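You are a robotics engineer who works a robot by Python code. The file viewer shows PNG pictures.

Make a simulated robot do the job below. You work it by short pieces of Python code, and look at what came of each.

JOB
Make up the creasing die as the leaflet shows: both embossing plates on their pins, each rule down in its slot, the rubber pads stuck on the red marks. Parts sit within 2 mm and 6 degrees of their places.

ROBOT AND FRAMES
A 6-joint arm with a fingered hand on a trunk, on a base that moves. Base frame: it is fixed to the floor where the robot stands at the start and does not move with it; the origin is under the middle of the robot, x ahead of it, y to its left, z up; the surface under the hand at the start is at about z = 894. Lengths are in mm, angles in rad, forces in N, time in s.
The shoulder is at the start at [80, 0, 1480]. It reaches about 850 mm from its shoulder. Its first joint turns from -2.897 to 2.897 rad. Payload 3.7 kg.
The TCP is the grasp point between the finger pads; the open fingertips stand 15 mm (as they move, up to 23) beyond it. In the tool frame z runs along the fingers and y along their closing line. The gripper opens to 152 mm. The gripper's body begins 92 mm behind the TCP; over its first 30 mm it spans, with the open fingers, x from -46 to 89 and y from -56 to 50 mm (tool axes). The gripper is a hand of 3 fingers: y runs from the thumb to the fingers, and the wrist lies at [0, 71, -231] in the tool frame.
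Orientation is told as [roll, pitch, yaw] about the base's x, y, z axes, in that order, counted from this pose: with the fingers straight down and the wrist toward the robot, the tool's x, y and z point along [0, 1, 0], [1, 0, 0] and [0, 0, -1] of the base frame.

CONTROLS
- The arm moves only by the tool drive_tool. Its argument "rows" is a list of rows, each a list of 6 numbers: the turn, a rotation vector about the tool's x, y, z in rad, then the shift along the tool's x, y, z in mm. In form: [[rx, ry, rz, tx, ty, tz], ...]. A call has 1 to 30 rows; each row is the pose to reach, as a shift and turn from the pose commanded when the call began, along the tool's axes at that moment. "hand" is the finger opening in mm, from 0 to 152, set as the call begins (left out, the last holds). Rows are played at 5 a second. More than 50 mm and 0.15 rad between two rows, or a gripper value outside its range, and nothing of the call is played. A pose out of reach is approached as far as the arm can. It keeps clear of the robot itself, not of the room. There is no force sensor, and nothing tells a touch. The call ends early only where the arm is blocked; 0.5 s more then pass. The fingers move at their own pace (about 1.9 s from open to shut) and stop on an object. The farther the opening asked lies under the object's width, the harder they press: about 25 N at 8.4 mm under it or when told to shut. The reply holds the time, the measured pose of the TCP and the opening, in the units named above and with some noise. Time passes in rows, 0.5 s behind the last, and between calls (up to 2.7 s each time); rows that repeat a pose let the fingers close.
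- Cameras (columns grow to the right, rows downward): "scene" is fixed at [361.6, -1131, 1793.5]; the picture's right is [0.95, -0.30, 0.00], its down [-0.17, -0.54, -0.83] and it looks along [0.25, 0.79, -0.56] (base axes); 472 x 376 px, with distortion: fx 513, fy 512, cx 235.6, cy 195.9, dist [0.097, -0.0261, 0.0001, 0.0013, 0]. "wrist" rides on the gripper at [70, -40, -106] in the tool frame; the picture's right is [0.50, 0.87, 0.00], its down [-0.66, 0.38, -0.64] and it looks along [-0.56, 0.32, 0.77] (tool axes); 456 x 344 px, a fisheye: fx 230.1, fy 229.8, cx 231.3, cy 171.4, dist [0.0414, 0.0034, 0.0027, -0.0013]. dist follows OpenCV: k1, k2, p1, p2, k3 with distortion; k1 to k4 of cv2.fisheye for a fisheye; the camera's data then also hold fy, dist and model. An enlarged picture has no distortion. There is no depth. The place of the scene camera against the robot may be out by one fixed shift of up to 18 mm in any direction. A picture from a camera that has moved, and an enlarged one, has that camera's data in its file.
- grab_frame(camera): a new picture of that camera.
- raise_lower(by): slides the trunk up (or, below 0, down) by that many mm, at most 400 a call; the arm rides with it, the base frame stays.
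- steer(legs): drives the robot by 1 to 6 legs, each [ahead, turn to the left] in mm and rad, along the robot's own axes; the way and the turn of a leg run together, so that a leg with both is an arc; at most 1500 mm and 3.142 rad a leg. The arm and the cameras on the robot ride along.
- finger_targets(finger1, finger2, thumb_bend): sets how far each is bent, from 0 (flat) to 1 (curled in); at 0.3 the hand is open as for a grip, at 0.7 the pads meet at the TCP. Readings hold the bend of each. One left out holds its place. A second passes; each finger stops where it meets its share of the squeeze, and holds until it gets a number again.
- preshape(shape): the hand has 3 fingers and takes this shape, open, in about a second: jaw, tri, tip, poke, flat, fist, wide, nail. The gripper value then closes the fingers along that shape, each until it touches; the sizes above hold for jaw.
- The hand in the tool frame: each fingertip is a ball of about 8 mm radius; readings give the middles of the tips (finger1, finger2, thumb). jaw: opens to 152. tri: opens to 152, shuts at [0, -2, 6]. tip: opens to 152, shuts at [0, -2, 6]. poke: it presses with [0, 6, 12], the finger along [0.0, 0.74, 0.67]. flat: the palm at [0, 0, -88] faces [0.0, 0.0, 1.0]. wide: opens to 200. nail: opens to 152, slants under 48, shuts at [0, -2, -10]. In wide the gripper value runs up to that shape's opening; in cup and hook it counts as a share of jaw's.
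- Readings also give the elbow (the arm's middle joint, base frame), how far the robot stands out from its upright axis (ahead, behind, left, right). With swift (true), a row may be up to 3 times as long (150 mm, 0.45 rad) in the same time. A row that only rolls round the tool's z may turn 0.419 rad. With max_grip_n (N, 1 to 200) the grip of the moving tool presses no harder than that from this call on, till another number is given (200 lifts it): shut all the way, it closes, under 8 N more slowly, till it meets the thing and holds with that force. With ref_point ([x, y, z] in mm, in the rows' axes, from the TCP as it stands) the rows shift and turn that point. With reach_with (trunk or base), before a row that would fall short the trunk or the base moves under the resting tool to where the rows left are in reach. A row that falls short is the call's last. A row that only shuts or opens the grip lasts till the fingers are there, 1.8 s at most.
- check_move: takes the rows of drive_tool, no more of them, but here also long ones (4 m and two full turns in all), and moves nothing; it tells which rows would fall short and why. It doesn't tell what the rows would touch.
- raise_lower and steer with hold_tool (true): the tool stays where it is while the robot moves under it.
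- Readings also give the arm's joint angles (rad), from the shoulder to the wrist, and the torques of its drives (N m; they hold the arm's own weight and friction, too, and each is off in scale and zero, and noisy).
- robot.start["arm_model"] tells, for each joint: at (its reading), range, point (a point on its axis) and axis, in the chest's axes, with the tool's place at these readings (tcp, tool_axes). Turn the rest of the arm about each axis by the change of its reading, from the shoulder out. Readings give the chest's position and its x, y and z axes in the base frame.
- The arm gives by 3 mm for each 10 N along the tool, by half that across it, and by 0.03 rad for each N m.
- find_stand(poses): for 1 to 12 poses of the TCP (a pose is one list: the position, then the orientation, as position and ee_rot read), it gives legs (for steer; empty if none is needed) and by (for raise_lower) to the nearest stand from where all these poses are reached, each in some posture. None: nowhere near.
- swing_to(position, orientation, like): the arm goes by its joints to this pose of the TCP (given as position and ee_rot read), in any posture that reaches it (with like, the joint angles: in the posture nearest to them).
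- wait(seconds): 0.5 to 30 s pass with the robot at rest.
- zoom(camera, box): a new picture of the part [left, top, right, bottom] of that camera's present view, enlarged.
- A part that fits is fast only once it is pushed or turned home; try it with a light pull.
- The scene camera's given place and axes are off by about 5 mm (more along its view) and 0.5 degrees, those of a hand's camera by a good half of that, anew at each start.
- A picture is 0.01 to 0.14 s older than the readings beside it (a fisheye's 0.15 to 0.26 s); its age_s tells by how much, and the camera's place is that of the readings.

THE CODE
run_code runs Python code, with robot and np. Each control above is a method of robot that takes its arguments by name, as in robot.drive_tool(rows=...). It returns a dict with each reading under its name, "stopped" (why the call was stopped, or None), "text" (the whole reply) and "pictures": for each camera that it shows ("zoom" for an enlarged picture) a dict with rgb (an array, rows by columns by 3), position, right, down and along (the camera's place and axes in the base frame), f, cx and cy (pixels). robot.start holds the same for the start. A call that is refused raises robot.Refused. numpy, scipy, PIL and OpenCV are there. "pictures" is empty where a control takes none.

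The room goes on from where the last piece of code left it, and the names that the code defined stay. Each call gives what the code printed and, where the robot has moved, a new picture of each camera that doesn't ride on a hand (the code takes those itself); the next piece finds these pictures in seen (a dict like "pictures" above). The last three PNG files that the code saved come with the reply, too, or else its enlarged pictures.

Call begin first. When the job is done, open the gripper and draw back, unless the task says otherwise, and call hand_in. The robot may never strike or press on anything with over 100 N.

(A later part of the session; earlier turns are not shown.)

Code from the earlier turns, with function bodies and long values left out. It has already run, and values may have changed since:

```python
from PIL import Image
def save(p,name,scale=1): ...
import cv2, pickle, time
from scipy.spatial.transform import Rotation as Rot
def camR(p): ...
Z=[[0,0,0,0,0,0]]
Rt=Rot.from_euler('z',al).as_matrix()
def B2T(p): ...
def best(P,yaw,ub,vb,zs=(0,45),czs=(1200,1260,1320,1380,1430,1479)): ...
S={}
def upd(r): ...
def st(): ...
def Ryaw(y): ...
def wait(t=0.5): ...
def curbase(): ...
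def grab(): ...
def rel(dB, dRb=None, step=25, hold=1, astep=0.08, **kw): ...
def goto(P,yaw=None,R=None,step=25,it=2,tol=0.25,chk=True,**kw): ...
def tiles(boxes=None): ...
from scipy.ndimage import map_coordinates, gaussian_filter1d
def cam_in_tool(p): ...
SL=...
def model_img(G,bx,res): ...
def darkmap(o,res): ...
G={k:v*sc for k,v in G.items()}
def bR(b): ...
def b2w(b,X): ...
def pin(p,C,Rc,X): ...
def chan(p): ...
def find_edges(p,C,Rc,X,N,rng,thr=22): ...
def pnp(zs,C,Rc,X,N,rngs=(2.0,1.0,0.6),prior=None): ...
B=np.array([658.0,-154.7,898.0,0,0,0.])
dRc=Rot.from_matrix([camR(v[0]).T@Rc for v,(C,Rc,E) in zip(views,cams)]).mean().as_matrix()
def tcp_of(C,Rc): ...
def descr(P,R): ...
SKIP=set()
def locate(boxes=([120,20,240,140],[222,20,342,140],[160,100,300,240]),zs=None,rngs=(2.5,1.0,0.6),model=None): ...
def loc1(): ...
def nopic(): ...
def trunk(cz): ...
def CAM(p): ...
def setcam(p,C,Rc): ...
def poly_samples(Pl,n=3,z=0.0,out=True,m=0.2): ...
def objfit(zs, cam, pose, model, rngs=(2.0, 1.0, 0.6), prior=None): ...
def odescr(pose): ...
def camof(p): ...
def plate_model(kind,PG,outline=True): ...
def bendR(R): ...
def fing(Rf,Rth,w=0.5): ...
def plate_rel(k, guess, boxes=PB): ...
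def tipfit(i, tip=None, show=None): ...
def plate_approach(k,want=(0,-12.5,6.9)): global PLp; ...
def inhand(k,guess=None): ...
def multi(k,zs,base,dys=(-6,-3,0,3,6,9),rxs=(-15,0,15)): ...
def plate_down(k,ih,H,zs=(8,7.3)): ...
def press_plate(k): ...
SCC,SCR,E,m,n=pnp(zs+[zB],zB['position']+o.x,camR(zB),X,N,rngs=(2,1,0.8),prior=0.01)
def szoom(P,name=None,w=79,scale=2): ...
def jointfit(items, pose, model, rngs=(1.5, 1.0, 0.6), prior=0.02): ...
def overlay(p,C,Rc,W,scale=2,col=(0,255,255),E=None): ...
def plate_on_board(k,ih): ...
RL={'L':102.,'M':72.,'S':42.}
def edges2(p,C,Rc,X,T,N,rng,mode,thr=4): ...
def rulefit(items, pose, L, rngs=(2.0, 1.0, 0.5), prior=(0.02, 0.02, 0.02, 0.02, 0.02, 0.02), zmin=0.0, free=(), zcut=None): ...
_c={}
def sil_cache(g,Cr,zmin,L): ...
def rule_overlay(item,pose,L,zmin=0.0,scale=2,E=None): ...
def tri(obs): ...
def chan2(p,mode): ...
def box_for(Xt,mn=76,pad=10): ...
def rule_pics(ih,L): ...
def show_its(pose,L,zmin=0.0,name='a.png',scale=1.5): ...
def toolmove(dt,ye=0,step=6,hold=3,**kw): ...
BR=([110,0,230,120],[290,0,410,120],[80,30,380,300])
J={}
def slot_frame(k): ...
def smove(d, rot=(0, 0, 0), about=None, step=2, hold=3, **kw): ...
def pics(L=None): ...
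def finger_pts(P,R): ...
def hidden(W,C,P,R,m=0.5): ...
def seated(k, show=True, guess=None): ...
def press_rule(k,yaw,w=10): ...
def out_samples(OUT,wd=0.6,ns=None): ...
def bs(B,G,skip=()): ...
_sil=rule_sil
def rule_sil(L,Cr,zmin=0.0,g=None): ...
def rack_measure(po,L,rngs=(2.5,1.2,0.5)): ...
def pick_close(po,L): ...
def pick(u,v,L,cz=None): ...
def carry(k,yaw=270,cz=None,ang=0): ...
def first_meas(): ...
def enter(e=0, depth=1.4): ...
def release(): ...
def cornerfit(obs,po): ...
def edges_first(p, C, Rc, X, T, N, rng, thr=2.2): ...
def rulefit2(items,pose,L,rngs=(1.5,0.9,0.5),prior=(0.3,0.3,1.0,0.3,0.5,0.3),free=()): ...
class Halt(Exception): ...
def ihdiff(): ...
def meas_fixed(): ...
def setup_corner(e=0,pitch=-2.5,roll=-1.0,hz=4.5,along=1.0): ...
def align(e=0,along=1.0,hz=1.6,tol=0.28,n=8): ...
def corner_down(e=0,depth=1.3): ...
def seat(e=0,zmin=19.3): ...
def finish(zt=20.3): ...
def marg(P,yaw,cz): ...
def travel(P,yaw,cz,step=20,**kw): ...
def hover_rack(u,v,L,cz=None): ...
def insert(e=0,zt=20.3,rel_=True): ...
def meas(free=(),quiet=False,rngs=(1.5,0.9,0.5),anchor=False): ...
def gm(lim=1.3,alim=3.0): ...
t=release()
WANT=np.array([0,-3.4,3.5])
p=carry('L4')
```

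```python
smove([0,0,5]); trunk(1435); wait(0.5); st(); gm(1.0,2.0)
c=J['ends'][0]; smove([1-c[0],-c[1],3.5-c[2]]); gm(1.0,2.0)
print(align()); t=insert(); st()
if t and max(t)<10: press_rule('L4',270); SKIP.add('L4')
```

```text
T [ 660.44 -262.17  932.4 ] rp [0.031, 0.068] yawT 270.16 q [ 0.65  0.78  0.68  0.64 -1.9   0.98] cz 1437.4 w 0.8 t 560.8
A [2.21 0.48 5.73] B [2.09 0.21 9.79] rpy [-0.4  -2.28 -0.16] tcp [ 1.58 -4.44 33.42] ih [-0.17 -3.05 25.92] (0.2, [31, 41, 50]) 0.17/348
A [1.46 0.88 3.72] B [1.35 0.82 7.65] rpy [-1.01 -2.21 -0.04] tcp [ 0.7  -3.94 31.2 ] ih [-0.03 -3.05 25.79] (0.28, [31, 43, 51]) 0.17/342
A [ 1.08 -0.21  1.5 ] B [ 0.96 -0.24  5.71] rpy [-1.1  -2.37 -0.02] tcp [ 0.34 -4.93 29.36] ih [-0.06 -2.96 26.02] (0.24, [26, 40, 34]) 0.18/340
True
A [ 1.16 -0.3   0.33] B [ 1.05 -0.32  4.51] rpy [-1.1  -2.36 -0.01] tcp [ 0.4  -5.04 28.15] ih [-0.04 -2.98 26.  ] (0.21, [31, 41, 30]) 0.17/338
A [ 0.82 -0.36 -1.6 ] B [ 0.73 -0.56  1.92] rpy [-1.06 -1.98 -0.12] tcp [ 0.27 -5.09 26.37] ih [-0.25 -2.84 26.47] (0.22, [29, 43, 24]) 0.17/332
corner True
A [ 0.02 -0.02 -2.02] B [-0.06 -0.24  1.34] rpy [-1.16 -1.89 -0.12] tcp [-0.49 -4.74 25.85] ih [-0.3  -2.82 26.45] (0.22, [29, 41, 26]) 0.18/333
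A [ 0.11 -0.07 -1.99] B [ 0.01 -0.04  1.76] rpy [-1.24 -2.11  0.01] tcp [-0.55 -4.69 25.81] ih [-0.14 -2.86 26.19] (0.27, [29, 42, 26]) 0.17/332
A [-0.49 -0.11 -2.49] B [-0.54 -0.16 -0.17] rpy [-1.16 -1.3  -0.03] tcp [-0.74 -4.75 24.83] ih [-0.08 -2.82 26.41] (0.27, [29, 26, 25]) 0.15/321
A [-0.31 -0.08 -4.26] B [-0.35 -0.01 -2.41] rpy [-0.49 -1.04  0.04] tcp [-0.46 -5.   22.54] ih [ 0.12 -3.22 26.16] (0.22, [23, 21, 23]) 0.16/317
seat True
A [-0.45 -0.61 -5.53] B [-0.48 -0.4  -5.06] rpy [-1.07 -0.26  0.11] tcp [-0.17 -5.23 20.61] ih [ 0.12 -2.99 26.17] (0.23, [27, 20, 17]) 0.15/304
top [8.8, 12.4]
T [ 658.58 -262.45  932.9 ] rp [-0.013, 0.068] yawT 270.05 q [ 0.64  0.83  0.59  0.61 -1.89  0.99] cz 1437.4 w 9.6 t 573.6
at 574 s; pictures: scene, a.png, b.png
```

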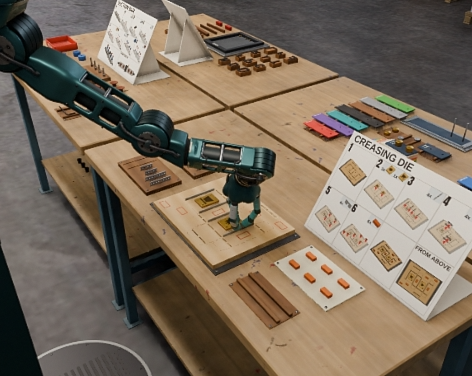

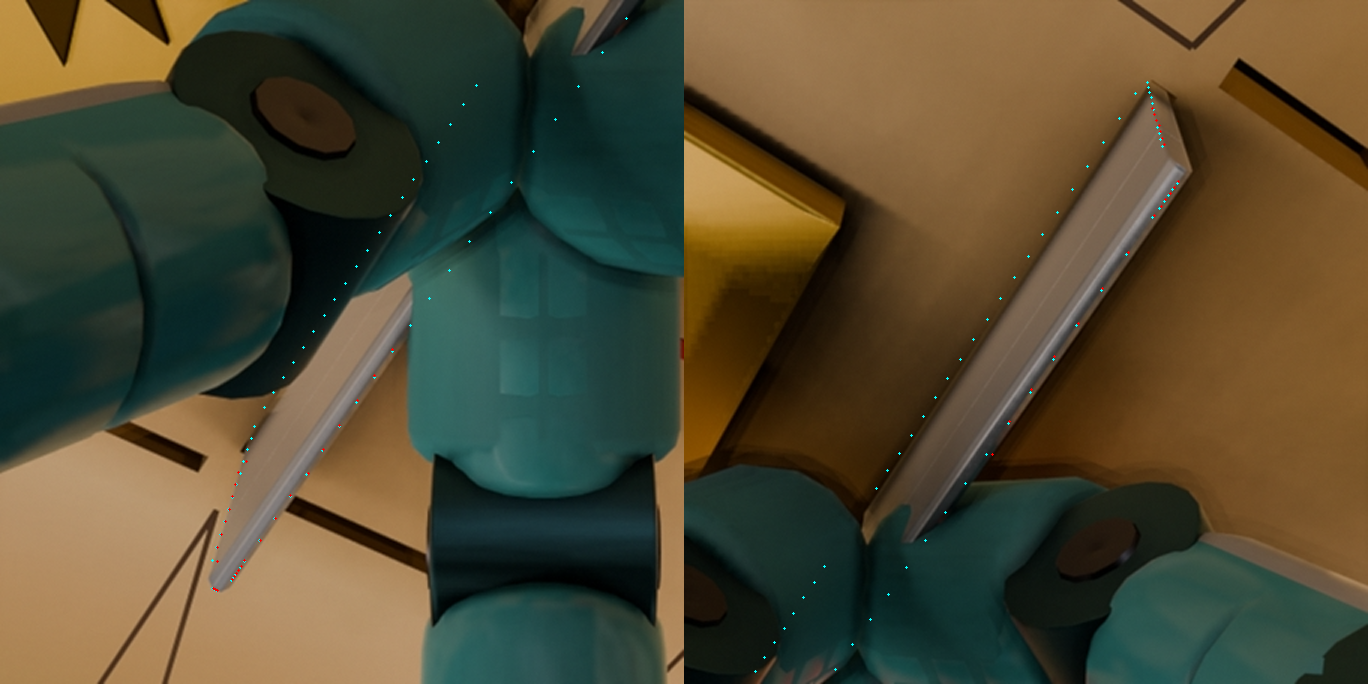

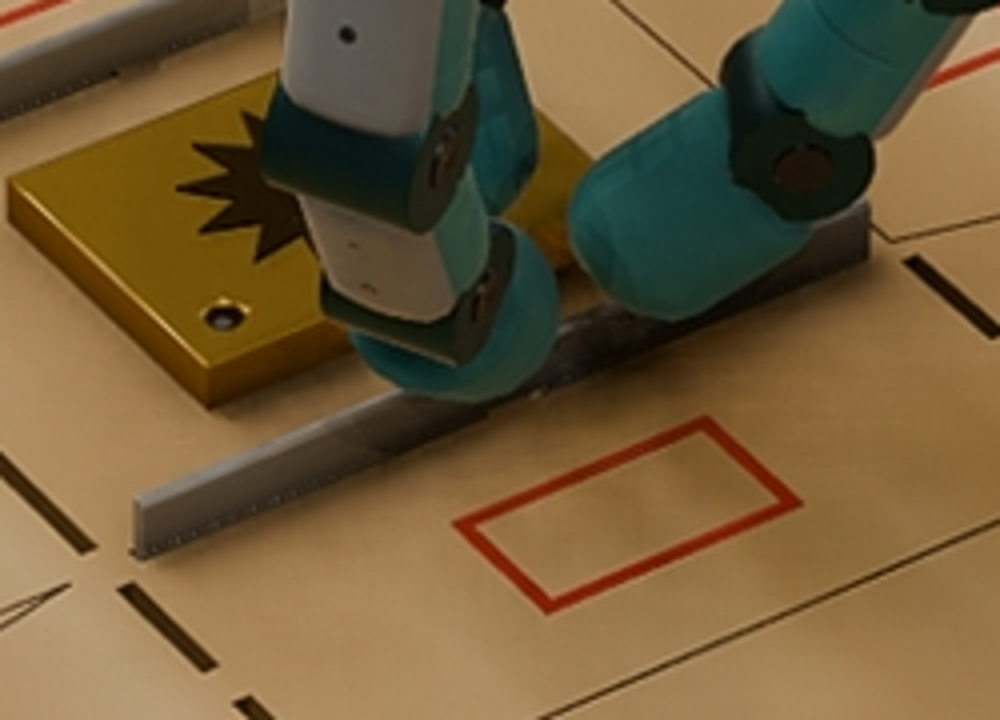

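```python
press_rule('L4',270); SKIP.add('L4'); print([(k,seated(k,False)) for k in ('L1','L2','L3','L4')])
for ub,vb in ((160,30),(160,50),(175,50)):
    print(ub,vb,'pick',['%.2f/%s'%best(P,270,ub,vb,zs=(0,36)) for P in ([596,87,912],[596,189,912],[765,87,912],[765,189,912],[765,257,912])])
    print('   put',[k+' %.2f/%s'%best([B[0]+G[k+'u']-4,B[1]+G[k+'v'],917],180,ub,vb,zs=(0,30)) for k in ('M1','M2','M3','M4','S1','S2','S3','S4')])
```

```text
press [ 0.88 -1.32] ['cmd 24.0 is 25.05 tq 5.8', 'cmd 21.5 is 24.15 tq 5.3', 'cmd 20.0 is 24.51 tq 3.9']
top [8.8, 8.7]
[('L1', [8.7, 8.8]), ('L2', [8.7, 8.4]), ('L3', [8.7, 9.4]), ('L4', [8.8, 8.8])]
160 30 pick ['0.23/1479', '0.41/1479', '0.27/1430', '0.41/1380', '0.38/1320']
   put ['M1 0.18/1479', 'M2 0.19/1479', 'M3 0.60/1479', 'M4 0.67/1479', 'S1 0.36/1479', 'S2 0.45/1479', 'S3 0.53/1380', 'S4 0.74/1479']
160 50 pick ['0.19/1479', '0.37/1479', '0.25/1430', '0.37/1380', '0.38/1380']
   put ['M1 0.24/1479', 'M2 0.25/1479', 'M3 0.64/1479', 'M4 0.67/1479', 'S1 0.41/1479', 'S2 0.50/1479', 'S3 0.58/1380', 'S4 0.78/1479']
175 50 pick ['0.18/1479', '0.37/1479', '0.33/1430', '0.42/1430', '0.45/1380']
   put ['M1 0.24/1479', 'M2 0.25/1479', 'M3 0.66/1479', 'M4 0.65/1479', 'S1 0.42/1479', 'S2 0.51/1479', 'S3 0.58/1380', 'S4 0.75/1479']
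at 581 s; pictures: scene, b.png
```

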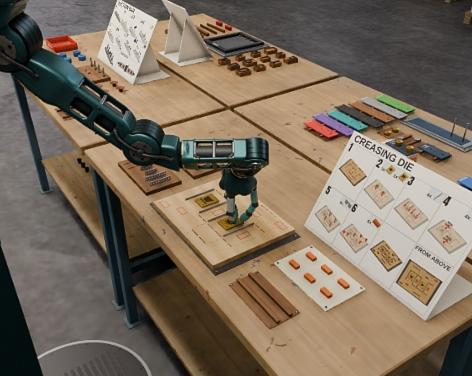

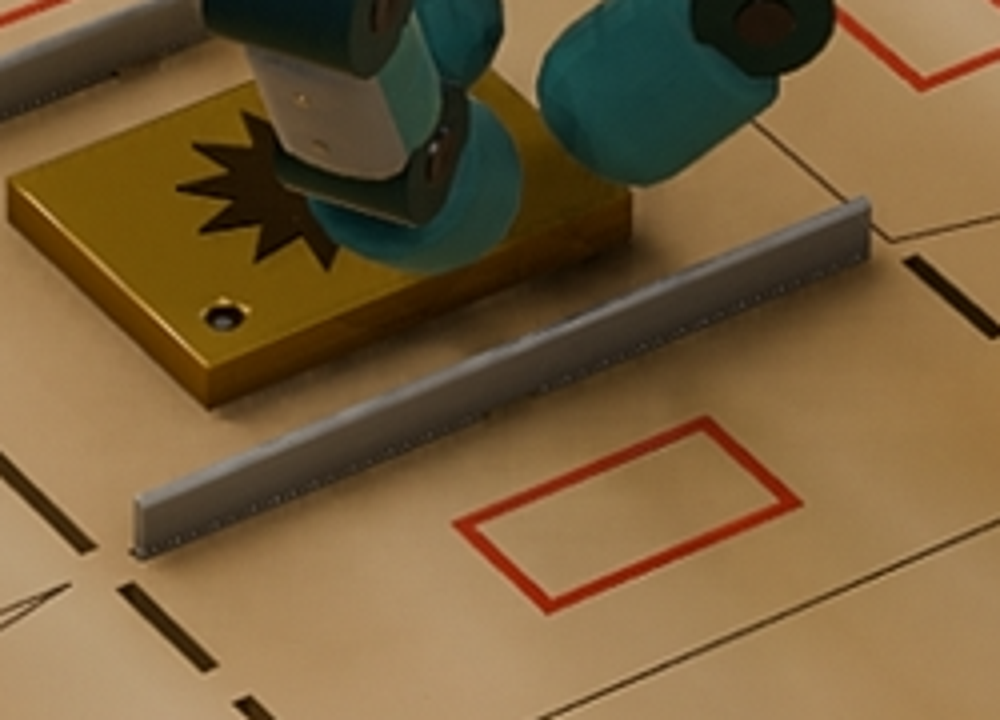

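```python
travel([650,-120,965],255,1479); goto([640,-100,1010],240,it=1); st()
r=upd(robot.steer(legs=[[-160,0],[0,0.40],[178,0],[0,-0.397]])); wait(1); st()
print(B2T(r['chest position']),np.degrees(curbase()[2]),r['robot x, y, heading'],r['stands out'])
BRk=BR
zs=tiles(BR); C0=np.array(zs[0]['position']); d=locate(zs=zs,rngs=(5,3,1.5,0.8)); print(d,S['fit'],B2T(S['C']-C0))
Image.fromarray(overlay(S['zs'][2],S['C'],S['Rc'],bs(B,G,SKIP)[0])).save('a.png')
```

```text
T [ 639.26  -98.83 1009.7 ] rp [-0.001, 0.002] yawT 240.02 q [ 0.34  0.3   1.71  0.71 -1.8   2.  ] cz 1474.6 w 9.5 t 585.6
T [ 646.2   -21.52 1010.1 ] rp [-0.001, 0.002] yawT 240.83 q [ 0.34  0.3   1.71  0.71 -1.8   2.  ] cz 1474.1 w 9.5 t 591.7
[ 164.42   40.68 1474.9 ] 17.055969638154995 [145.4, 88.3, 0.293] [590.0, 268.0, 304.0, 304.0]
[ 643.68  -23.54 1010.2    -0.19    0.08  240.78] (np.float64(0.136), 337) [-0.65 -2.08 -0.25]
at 592 s; pictures: scene, a.png
```

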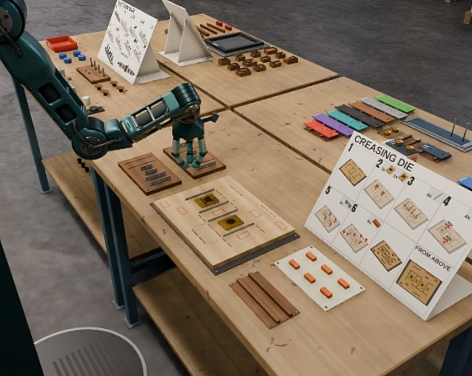

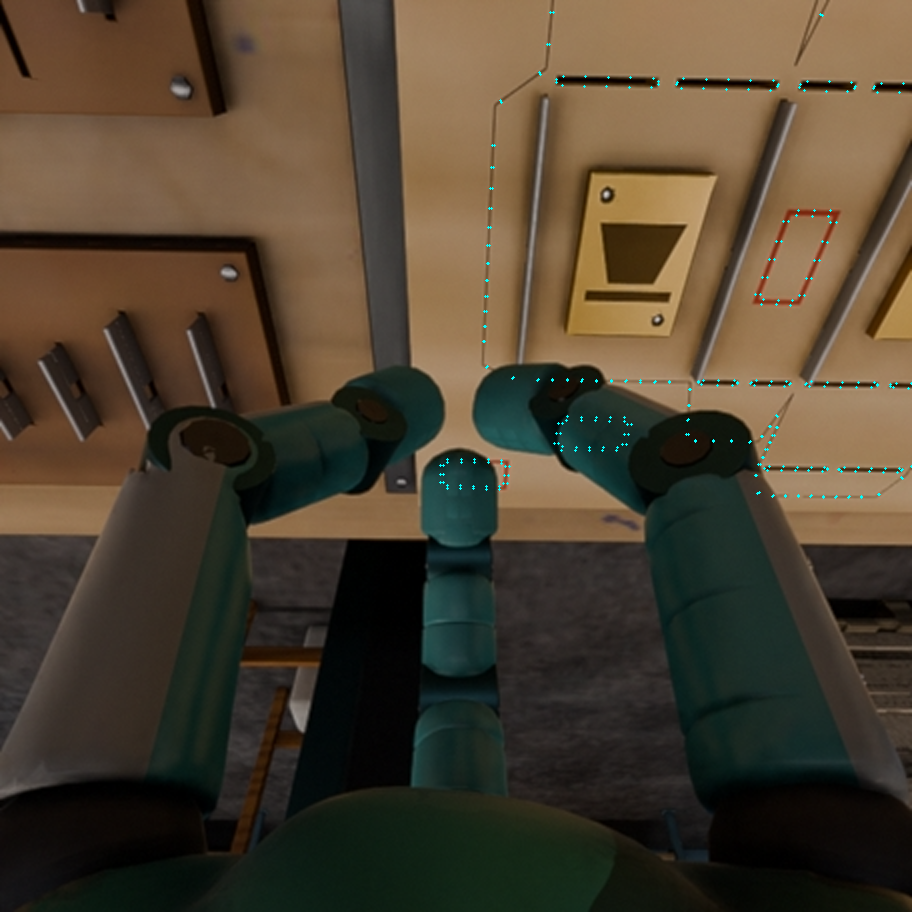

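```python
J['off']=S['C']-C0
def locate(boxes=None,zs=None,rngs=(2.5,1.0,0.6),model=None):
    if zs is None: zs=tiles(BR if boxes is None else boxes)
    X,N=bs(B,G,SKIP) if model is None else model; C0=np.array(zs[0]['position'])
    C,Rc,E,m,n=pnp(zs,C0+J['off'],camR(zs[0])@dRc,X,N,rngs=rngs)
    if m>0.3 or n<120: C,Rc,E,m,n=pnp(zs,C0+J['off'],camR(zs[0])@dRc,X,N,rngs=(4.5,2.5,1.0,0.6))
    if m>0.3 or n<120 or np.linalg.norm(C-C0-J['off'])>5: raise Halt('board fit poor %s %s %s'%(m,n,C-C0))
    J['off']=0.7*J['off']+0.3*(C-C0)
    S['zs']=zs; S['C']=C; S['Rc']=Rc; S['fit']=(round(m,3),n); S['vP'],S['vR']=tcp_of(C,Rc)
    return descr(S['vP'],S['vR'])
def pick_close(po,L):
    po,rt,ye,ih=rack_measure(po,L,rngs=(2.0,1.0,0.5))
    for i in range(2):
        e=rt-WANT
        if abs(e[0])<1.5 and abs(e[1])<1.1 and abs(e[2])<1.0: break
        assert np.abs(e).max()<3
        toolmove(0.7*e*(np.abs(e)>[1.0,0.7,0.6]),0); po,rt,ye,ih=rack_measure(po,L,rngs=(2.0,1.0,0.5))
    r=upd(robot.drive_tool(rows=Z*7,hand=0,max_grip_n=14)); print(r['fingertips'],r['grip_width'])
    rel([0,0,4],step=2,hold=1); rel([0,0,14],step=4,hold=2)
    ih=(np.array([ih[0][0],-3.1,ih[0][2]]),ih[1]@Rot.from_euler('x',-4,degrees=True).as_matrix())
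    zs=rule_pics(ih,L); cam=camof(zs[0]); P,R=tcp_of(*cam); S['its']=[(z,*cam,1,'ratio') for z in zs]; S['vP'],S['vR']=P,R
    J['outer']=True; _c.clear()
    try:
        p2,ft=rulefit2(S['its'],(P+R@ih[0],R@ih[1]),L,rngs=(2.0,1.2,0.6),prior=(0.5,0.3,6,0.1,4,0.3)); J['ih']=(R.T@(p2[0]-P),R.T@p2[1])
        print('held',odescr(p2),ft,J['ih'][0]); show_its(p2,L); szoom(B2T(P)-[0,0,15],'b.png')
    finally: J['outer']=False; _c.clear()
goto([600,122,975],270,it=1)
po,rt,ye=hover_rack(596.8,125.5,72.,1479); show_its(po,72.,8.4)
```

```text
T [596.73 124.13 944.9 ] rp [0.01, 0.002] yawT 269.87 q [-0.02  0.15  1.67  0.71 -1.74  1.76] cz 1474.1 w 17.3 t 595.6
rule [595.1  124.94 885.34   0.    -0.    -0.21] (0.085, [34, 28]) top in tool [-1.44 -0.47 35.6 ] yaw err -0.04
rule [595.16 124.98 885.51   0.     0.    -0.09] (0.097, [34, 29]) top in tool [-1.38 -0.51 35.44] yaw err 0.08
at 596 s; pictures: scene, a.png
```

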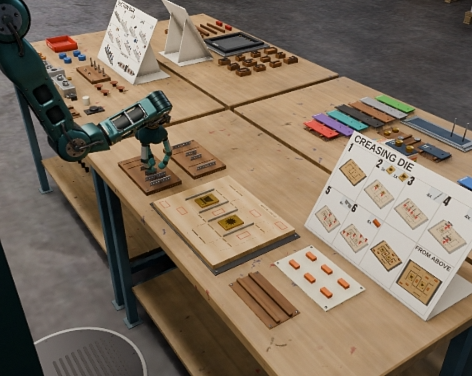

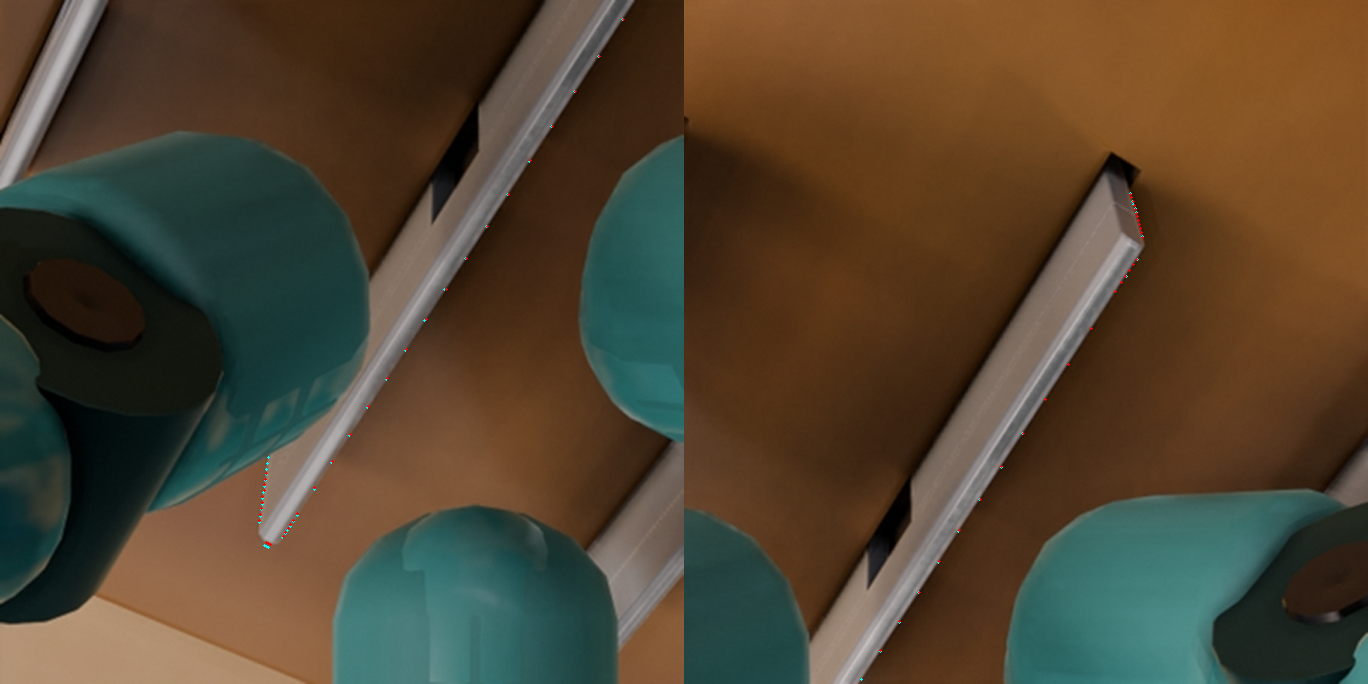

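```python
def pick_rest(po,rt,ye,L):
    toolmove(rt-WANT-[0,0,14],ye if abs(ye)>0.33 else 0); po,rt,ye,ih=rack_measure(po,L)
    assert np.abs(rt-WANT-[0,0,14]).max()<2.5
    toolmove(rt-WANT,0); pick_close(po,L)
pick_rest(po,rt,ye,72.)
def over_cross(k,cz):
    p=carry(k,180,ang=-90); P0=B2T(S['P'])
    travel([min(max(P0[0],640),700),-40,950],230,cz); travel([p[0],p[1],948],180,cz); goto([p[0],p[1],937],180,it=1); wait(0.5); st()
print([(cz,[round(marg([759,-89.7,z],180,cz),2) for z in (916,948)]) for cz in (1479,1450,1420,1400)])
over_cross('M1',1440); first_meas(); pics()
```

```text
rule [594.95 124.4  885.27   0.    -0.    -0.2 ] (0.111, [36, 28]) top in tool [ 0.6  -3.08 19.75] yaw err -0.06
rule [594.86 124.47 885.22   0.     0.    -0.25] (0.116, [30, 23]) top in tool [-0.28 -3.39  3.29] yaw err -0.13
[[6.4, 3.4, 4.5], [-6.4, 2.8, 5.5], [0.1, -10.4, 5.3]] 1.2
held [594.33 124.65 903.51  -3.47  -0.86   0.2 ] (0.09, [22, 32]) [-0.14 -3.2  25.55]
[(1479, [np.float64(0.26), np.float64(0.21)]), (1450, [np.float64(0.22), np.float64(0.18)]), (1420, [np.float64(0.19), np.float64(0.16)]), (1400, [np.float64(0.17), np.float64(0.15)])]
T [758.27 -90.69 936.6 ] rp [0.001, 0.002] yawT 180.04 q [ 0.3   0.51  1.21  0.21 -1.05  2.81] cz 1443.9 w 1.2 t 611.7
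A [ 4.25 -4.4  13.09] B [ 4.23 -3.49 14.45] rpy [-5.4  -1.08  0.72] tcp [ 5.06 -6.22 39.83] ih [-0.81 -2.21 26.07] (0.17, [14, 9, 19]) 0.18/150
A [ 4.45 -4.71 13.04] B [ 4.41 -3.78 14.5 ] rpy [-6.17 -1.16  0.75] tcp [ 5.34 -6.19 39.78] ih [-0.88 -1.9  26.02] (0.11, [14, 8, 20]) 0.19/147
at 612 s; pictures: scene, a.png, b.png
```

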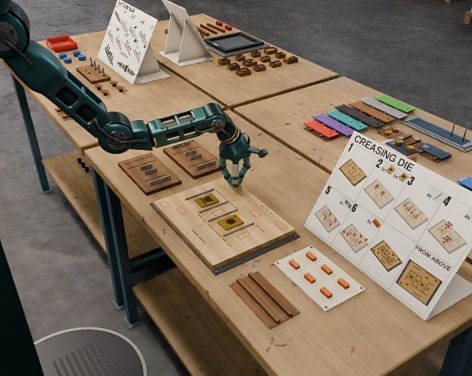

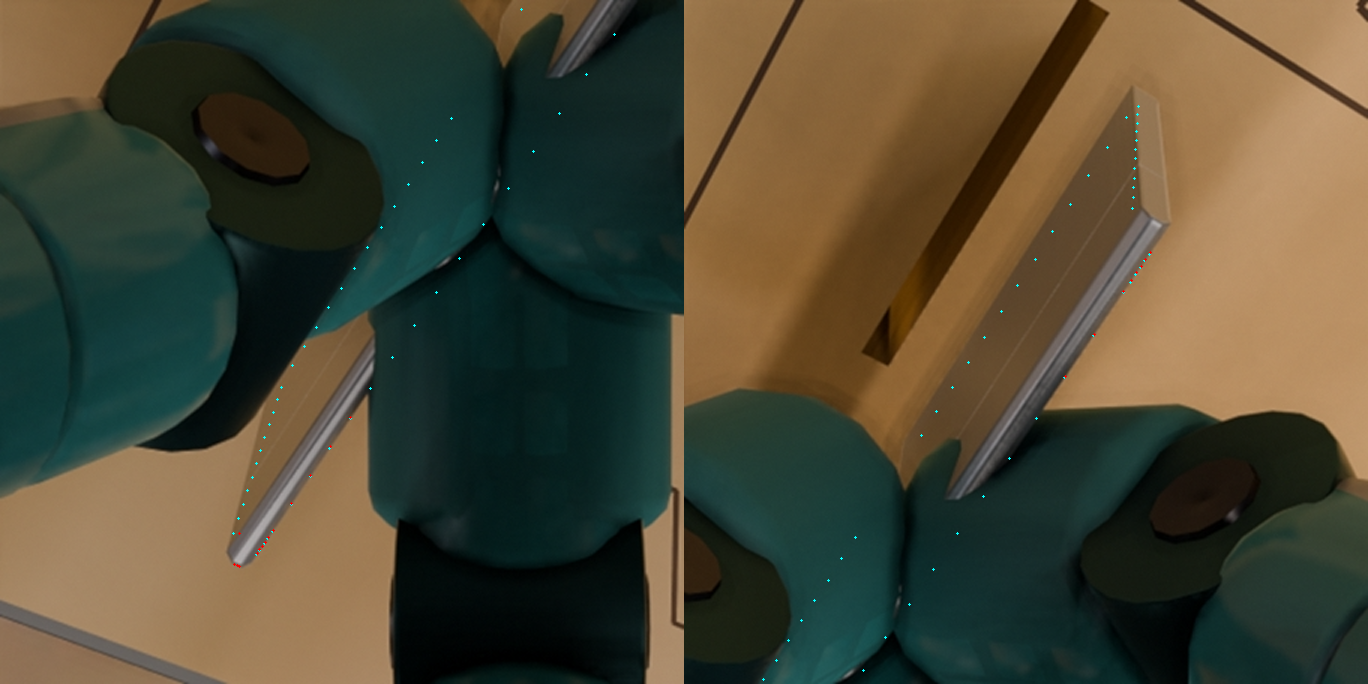

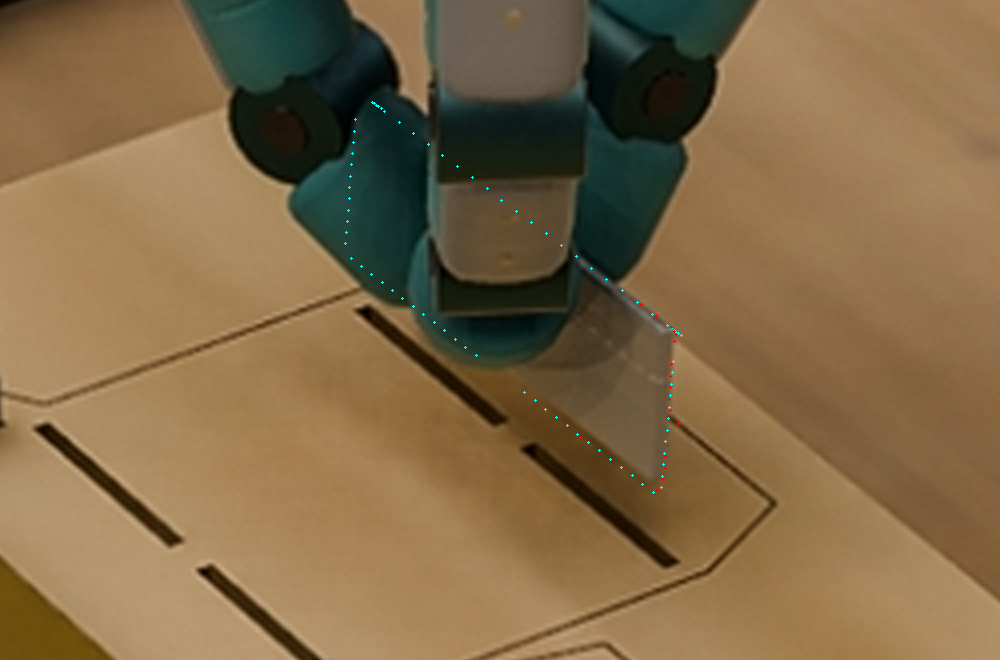

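```python
Image.fromarray(overlay(S['zs'][2],S['C'],S['Rc'],bs(B,G,SKIP)[0])).save('a.png')
z3=S['its'][-1][0]; a=np.asarray(z3['rgb'],np.float32)[110:275,110:360]
def nz(x): lo_,hi_=np.percentile(x,[1,99]); return cv2.resize(np.clip((x-lo_)/(hi_-lo_)*255,0,255).astype(np.uint8),None,fx=3,fy=3,interpolation=cv2.INTER_CUBIC)
Image.fromarray(np.hstack([nz(a[...,0]-a[...,2]),nz(a[...,2])])).save('b.png')
save(grab()[0],'c.png',2)
```

```text
at 612 s; pictures: a.png, b.png, c.png
```

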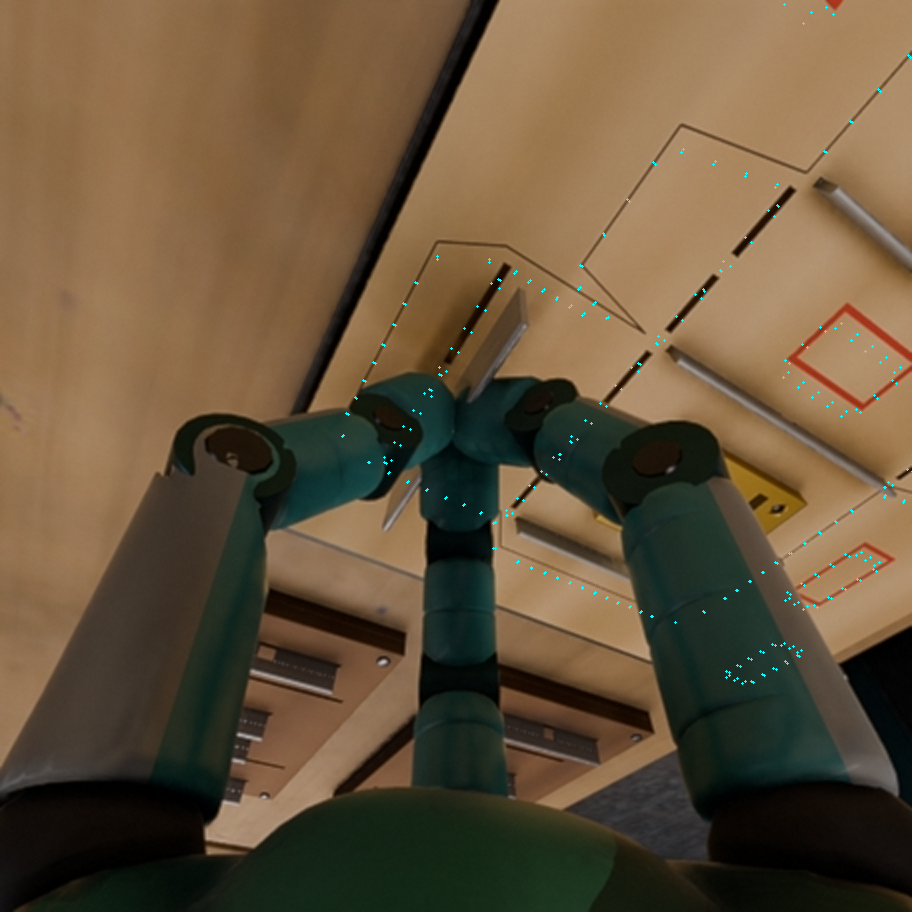

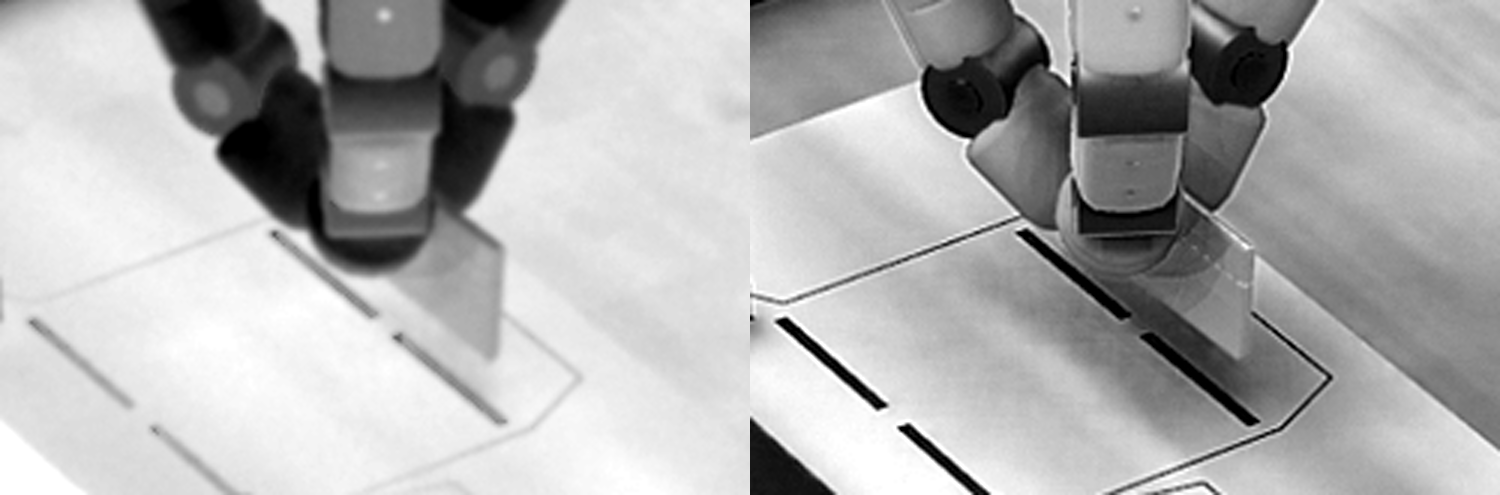

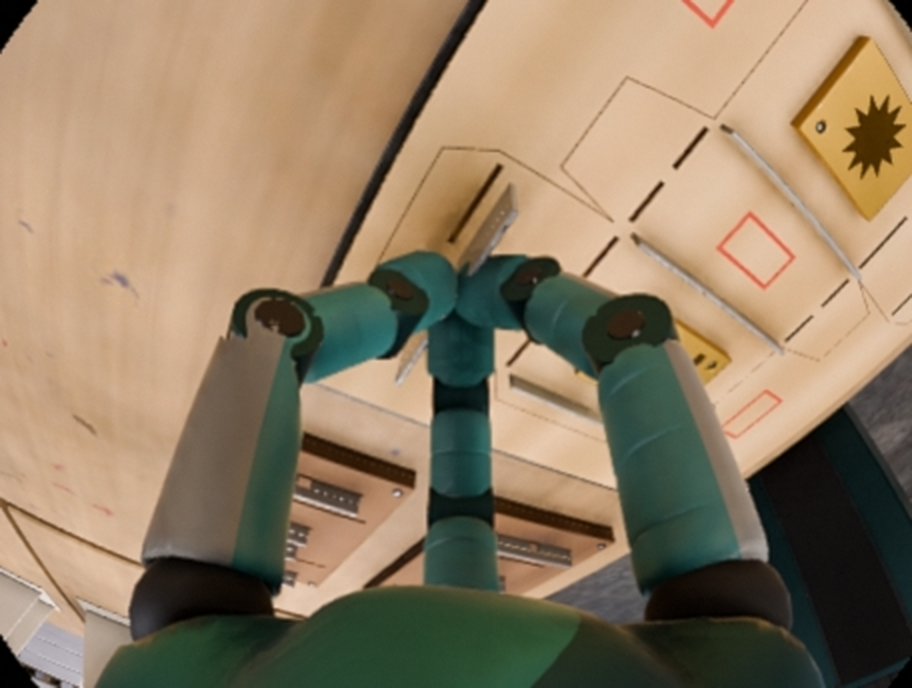

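```python
def coarse(zs,C,Rc,X,N,r=7.0,stp=0.5):
    sh=np.array([[a,b,0] for a in np.arange(-r,r+.01,stp) for b in np.arange(-r,r+.01,stp)])@Rt.T; sc=np.zeros(len(sh))
    for p in zs:
        g=cv2.GaussianBlur(chan(p),(0,0),1.3); gx=cv2.Sobel(g,cv2.CV_32F,1,0)/8; gy=cv2.Sobel(g,cv2.CV_32F,0,1)/8; bad=p['teal']>0; gx[bad]=0; gy[bad]=0
        H,W=g.shape; uv=pin(p,C,Rc,X); ok=(uv[:,0]>-20)&(uv[:,0]<W+20)&(uv[:,1]>-20)&(uv[:,1]<H+20)&((X-C)@Rc[:,2]>20)
        if not ok.any(): continue
        Xo=X[ok]; t=pin(p,C,Rc,Xo+0.1*np.cross([0,0,1.],N[ok]))-uv[ok]; n=np.c_[-t[:,1],t[:,0]]; n/=np.linalg.norm(n,axis=1,keepdims=True); n*=np.sign((n*(pin(p,C,Rc,Xo+0.1*N[ok])-uv[ok])).sum(1))[:,None]
        U=pin(p,C,Rc,(Xo[None]-sh[:,None]).reshape(-1,3)).T[::-1]
        v=map_coordinates(gx,U,order=1).reshape(len(sh),-1)*n[:,0]+map_coordinates(gy,U,order=1).reshape(len(sh),-1)*n[:,1]; sc+=np.clip(v,-2,6).sum(1)
    return C+sh[np.argmax(sc)]
def locate(boxes=None,zs=None,rngs=(1.5,0.9,0.6),model=None):
    if zs is None: zs=tiles(BR if boxes is None else boxes)
    X,N=bs(B,G,SKIP) if model is None else model; C0=np.array(zs[0]['position']); R0_=camR(zs[0])@dRc
    C1=coarse(zs[-1:],C0+[0,0,-0.5],R0_,X,N)
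    C,Rc,E,m,n=pnp(zs,C1,R0_,X,N,rngs=(2.0,)+tuple(rngs))
    da=np.degrees(np.linalg.norm(Rot.from_matrix(R0_.T@Rc).as_rotvec()))
    if m>0.3 or n<120 or np.linalg.norm(C-C0)>7 or da>0.9: raise Halt('board fit poor %s %s %s %s'%(m,n,C-C0,da))
    J['off']=C-C0
    S['zs']=zs; S['C']=C; S['Rc']=Rc; S['fit']=(round(m,3),n); S['vP'],S['vR']=tcp_of(C,Rc)
    return descr(S['vP'],S['vR'])
BR=([130,0,250,120],[240,0,360,120],[310,40,440,170],[80,30,380,300])
print(locate(),S['fit'],B2T(J['off']))
import inspect
def rule_sil(L,Cr,zmin=0.0,g=None):
    X,T,N,K=_sil(L,Cr,zmin,g)
    if zmin>0 or J.get('outer') or (J.get('ang') and np.linalg.norm(Cr)>500):
        for e in (-1,1):
            if e*Cr[0]>L/2: X[(K==2)&(e*X[:,0]>0),1]*=-1
    return X,T,N,K
def edges_first(p,C,Rc,X,T,N,rng,thr=3.0):
    chan2(p,'chroma')
    if 'f32' not in p: p['f32']=[np.asarray(p['rgb'],np.float32)[...,c].copy() for c in range(3)]
    H,W=p['f32'][0].shape
    uv=pin(p,C,Rc,X); t=pin(p,C,Rc,X+0.1*T)-uv; t/=np.linalg.norm(t,axis=1,keepdims=True); nn=np.c_[-t[:,1],t[:,0]]
    nn*=np.sign((nn*(pin(p,C,Rc,X+0.1*N)-uv)).sum(1))[:,None]; ppm=p['f']/((X-C)@Rc[:,2]); out=[]; ks=np.arange(-3,4)
    for i in np.where((uv[:,0]>6)&(uv[:,0]<W-7)&(uv[:,1]>6)&(uv[:,1]<H-7)&(ppm>0))[0]:
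        r=max(2.0,rng*ppm[i]); ss=np.arange(-r-1,r+1.01,0.25); pts=uv[i]+ss[:,None]*nn[i]
        if pts.min()<3 or pts[:,0].max()>W-4 or pts[:,1].max()>H-4: continue
        if p['teal2'][pts[:,1].astype(int),pts[:,0].astype(int)].any(): continue
        yy=pts[:,1][None]+ks[:,None]*t[i,1]; xx=pts[:,0][None]+ks[:,None]*t[i,0]
        pr=np.array([map_coordinates(g,[yy,xx],order=1).mean(0) for g in p['f32']])
        d=np.linalg.norm(gaussian_filter1d(pr,3,order=1,axis=1,mode='nearest')*4,axis=0); th=max(thr,0.25*d[4:-4].max())
        js=[j for j in range(5,len(d)-5) if d[j]>th and d[j]>=d[j-1] and d[j]>d[j+1]]
        if not js: continue
        j=js[0]; c=pr[:,max(0,j-10)]
        if c[0]-c[2]>0.62*c[0] or c.sum()<90: continue
        o=0.5*(d[j-1]-d[j+1])/(d[j-1]-2*d[j]+d[j+1]+1e-9)
        out.append([i,*(uv[i]+(ss[j]+0.25*o)*nn[i]),*nn[i],ppm[i]])
    return np.array(out).reshape(-1,6)
_e2=edges2
def edges2(p,C,Rc,X,T,N,rng,mode,thr=4):
    if mode=='red' and J.get('ang'): mode='chroma'; thr=2.0
    return _e2(p,C,Rc,X,T,N,rng,mode,thr)
_c.clear()
J['ih']=(np.array([-0.14,-3.2,25.55]),Ryaw(270).T@Rt@Rot.from_euler('xyz',[-3.47,-0.86,0.2],degrees=True).as_matrix())
first_meas(); pics()
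```

```text
[756.8  -90.49 937.53  -0.01   0.04 179.93] (np.float64(0.172), 467) [-1.86  1.03  0.27]
A [ 0.79 -3.36 13.93] B [ 0.78 -2.71 14.69] rpy [-3.89 -0.6   0.52] tcp [ 0.79 -6.19 39.53] ih [ 0.   -3.14 25.23] (0.22, [24, 34, 31]) 0.17/467
A [ 0.77 -3.35 14.  ] B [ 0.75 -2.71 14.67] rpy [-3.9  -0.54  0.51] tcp [ 0.79 -6.2  39.53] ih [-0.02 -3.14 25.2 ] (0.17, [24, 34, 31]) 0.17/467
at 612 s; pictures: a.png, b.png
```

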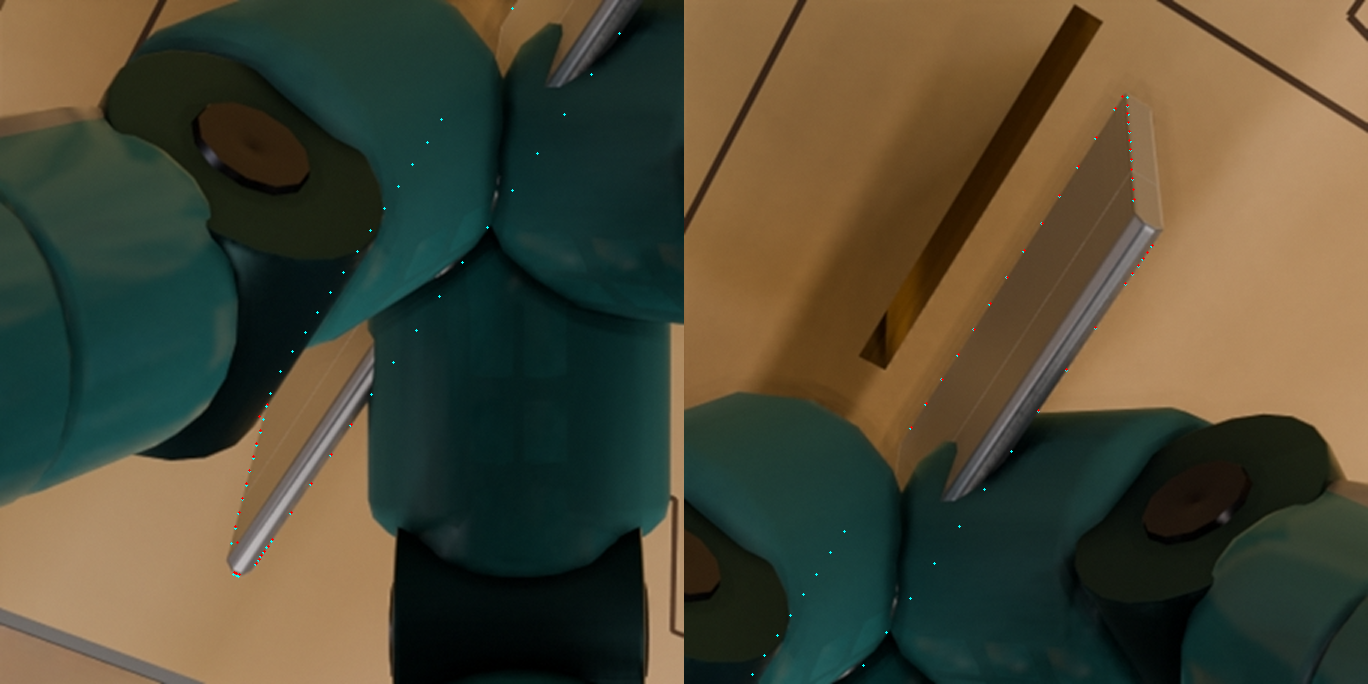

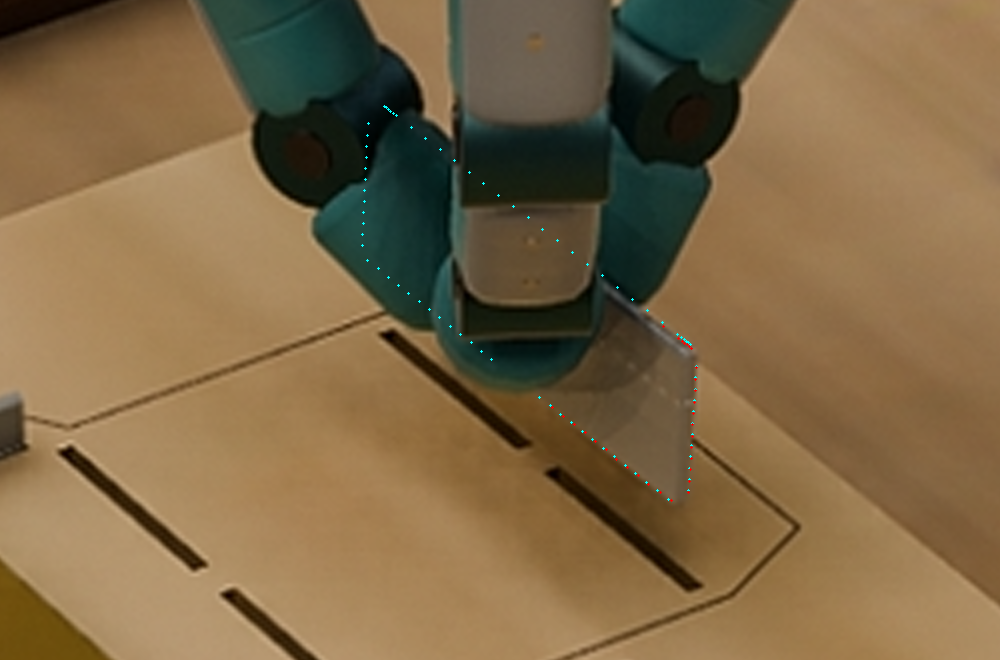

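```python
setup_corner(e=1,pitch=3.0); st(); print(align(e=1)); pics()
```

```text
A [-0.24  1.56  8.26] B [-0.37  1.65  4.18] rpy [-0.77  3.25  0.07] tcp [ 1.45 -2.82 31.55] ih [-0.12 -3.14 25.58] (0.23, [24, 33, 31]) 0.18/357
T [762.28 -91.57 929.6 ] rp [-0.063, 0.051] yawT 179.35 q [ 0.33  0.5   1.18  0.31 -0.99  2.77] cz 1443.9 w 1.4 t 613.4
A [-1.38 -0.45  5.09] B [-1.5  -0.29  1.1 ] rpy [-1.1   3.17  0.14] tcp [ 0.22 -4.73 28.26] ih [-0.04 -3.11 25.4 ] (0.23, [25, 33, 20]) 0.18/345
True
at 615 s; pictures: scene, a.png, b.png
```

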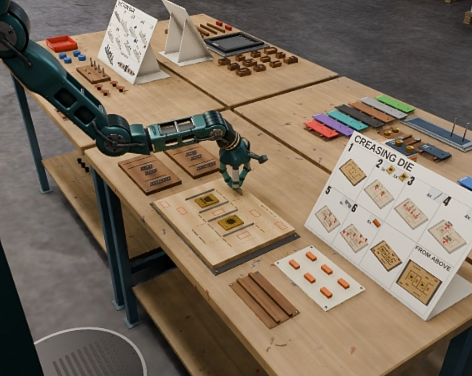

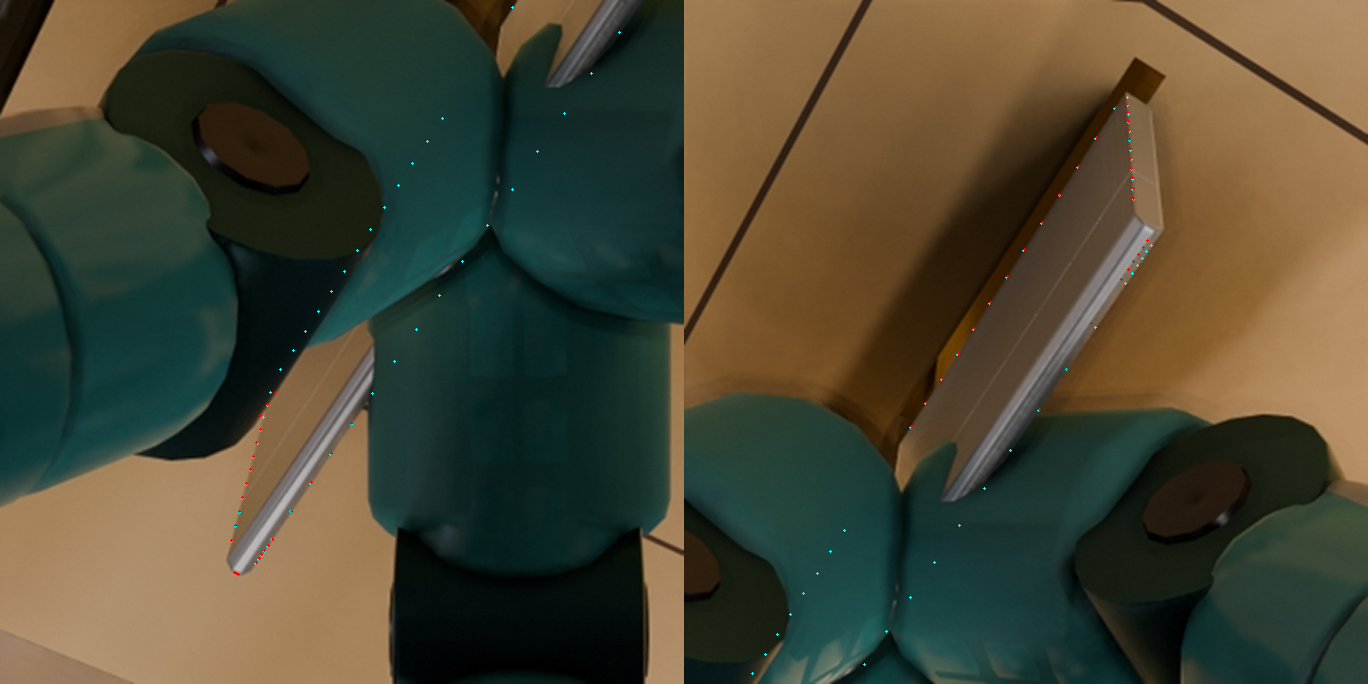

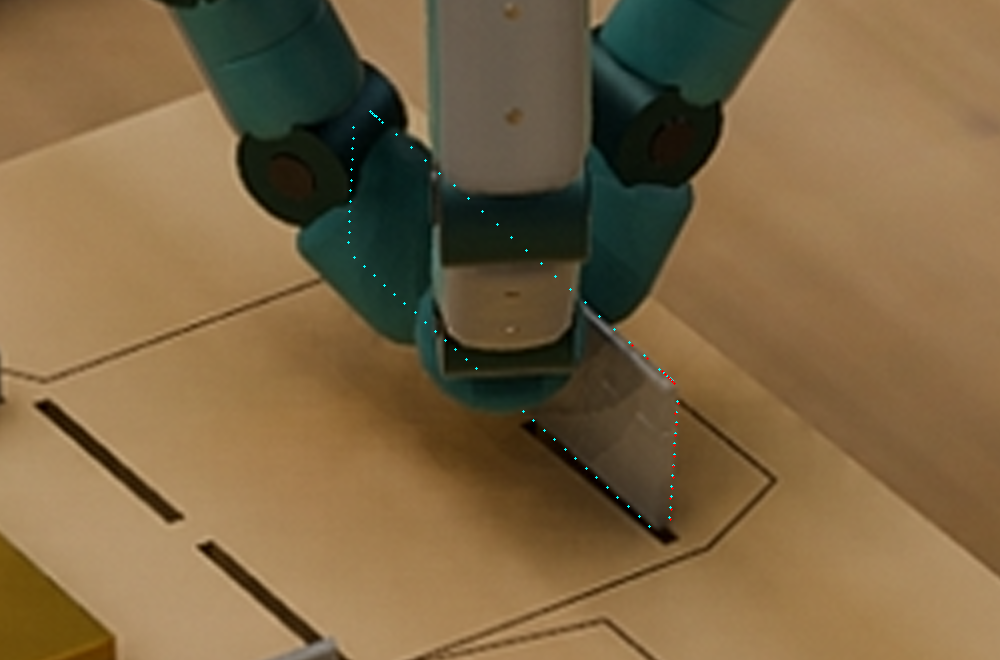

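```python
t=insert(e=1)
print(t)
```

```text
A [-2.15  0.37  4.06] B [-2.28  0.5   0.04] rpy [-0.96  3.2   0.11] tcp [-0.5  -3.96 27.29] ih [-0.09 -3.13 25.48] (0.17, [25, 34, 19]) 0.18/335
A [-2.18 -0.22  2.51] B [-2.28 -0.08 -0.83] rpy [-1.    2.66  0.11] tcp [-0.96 -4.72 25.89] ih [ 0.34 -3.28 25.28] (0.28, [24, 28, 19]) 0.17/329
A [-2.16 -0.38  2.33] B [-2.24 -0.19 -0.69] rpy [-0.91  2.41  0.16] tcp [-1.   -4.87 25.82] ih [ 0.41 -3.31 25.23] (0.26, [24, 29, 19]) 0.17/330
A [-1.99  0.06  2.5 ] B [-2.1   0.09 -0.93] rpy [-1.6   2.73  0.03] tcp [-0.72 -4.32 25.58] ih [ 0.28 -3.12 25.02] (0.26, [24, 28, 19]) 0.18/326
A [-1.97  0.08  2.17] B [-2.04  0.12 -0.71] rpy [-1.42  2.29  0.04] tcp [-0.76 -4.36 25.38] ih [ 0.35 -3.15 24.88] (0.3, [24, 29, 19]) 0.17/325
corner False
None
at 620 s; pictures: scene, a.png, b.png
```

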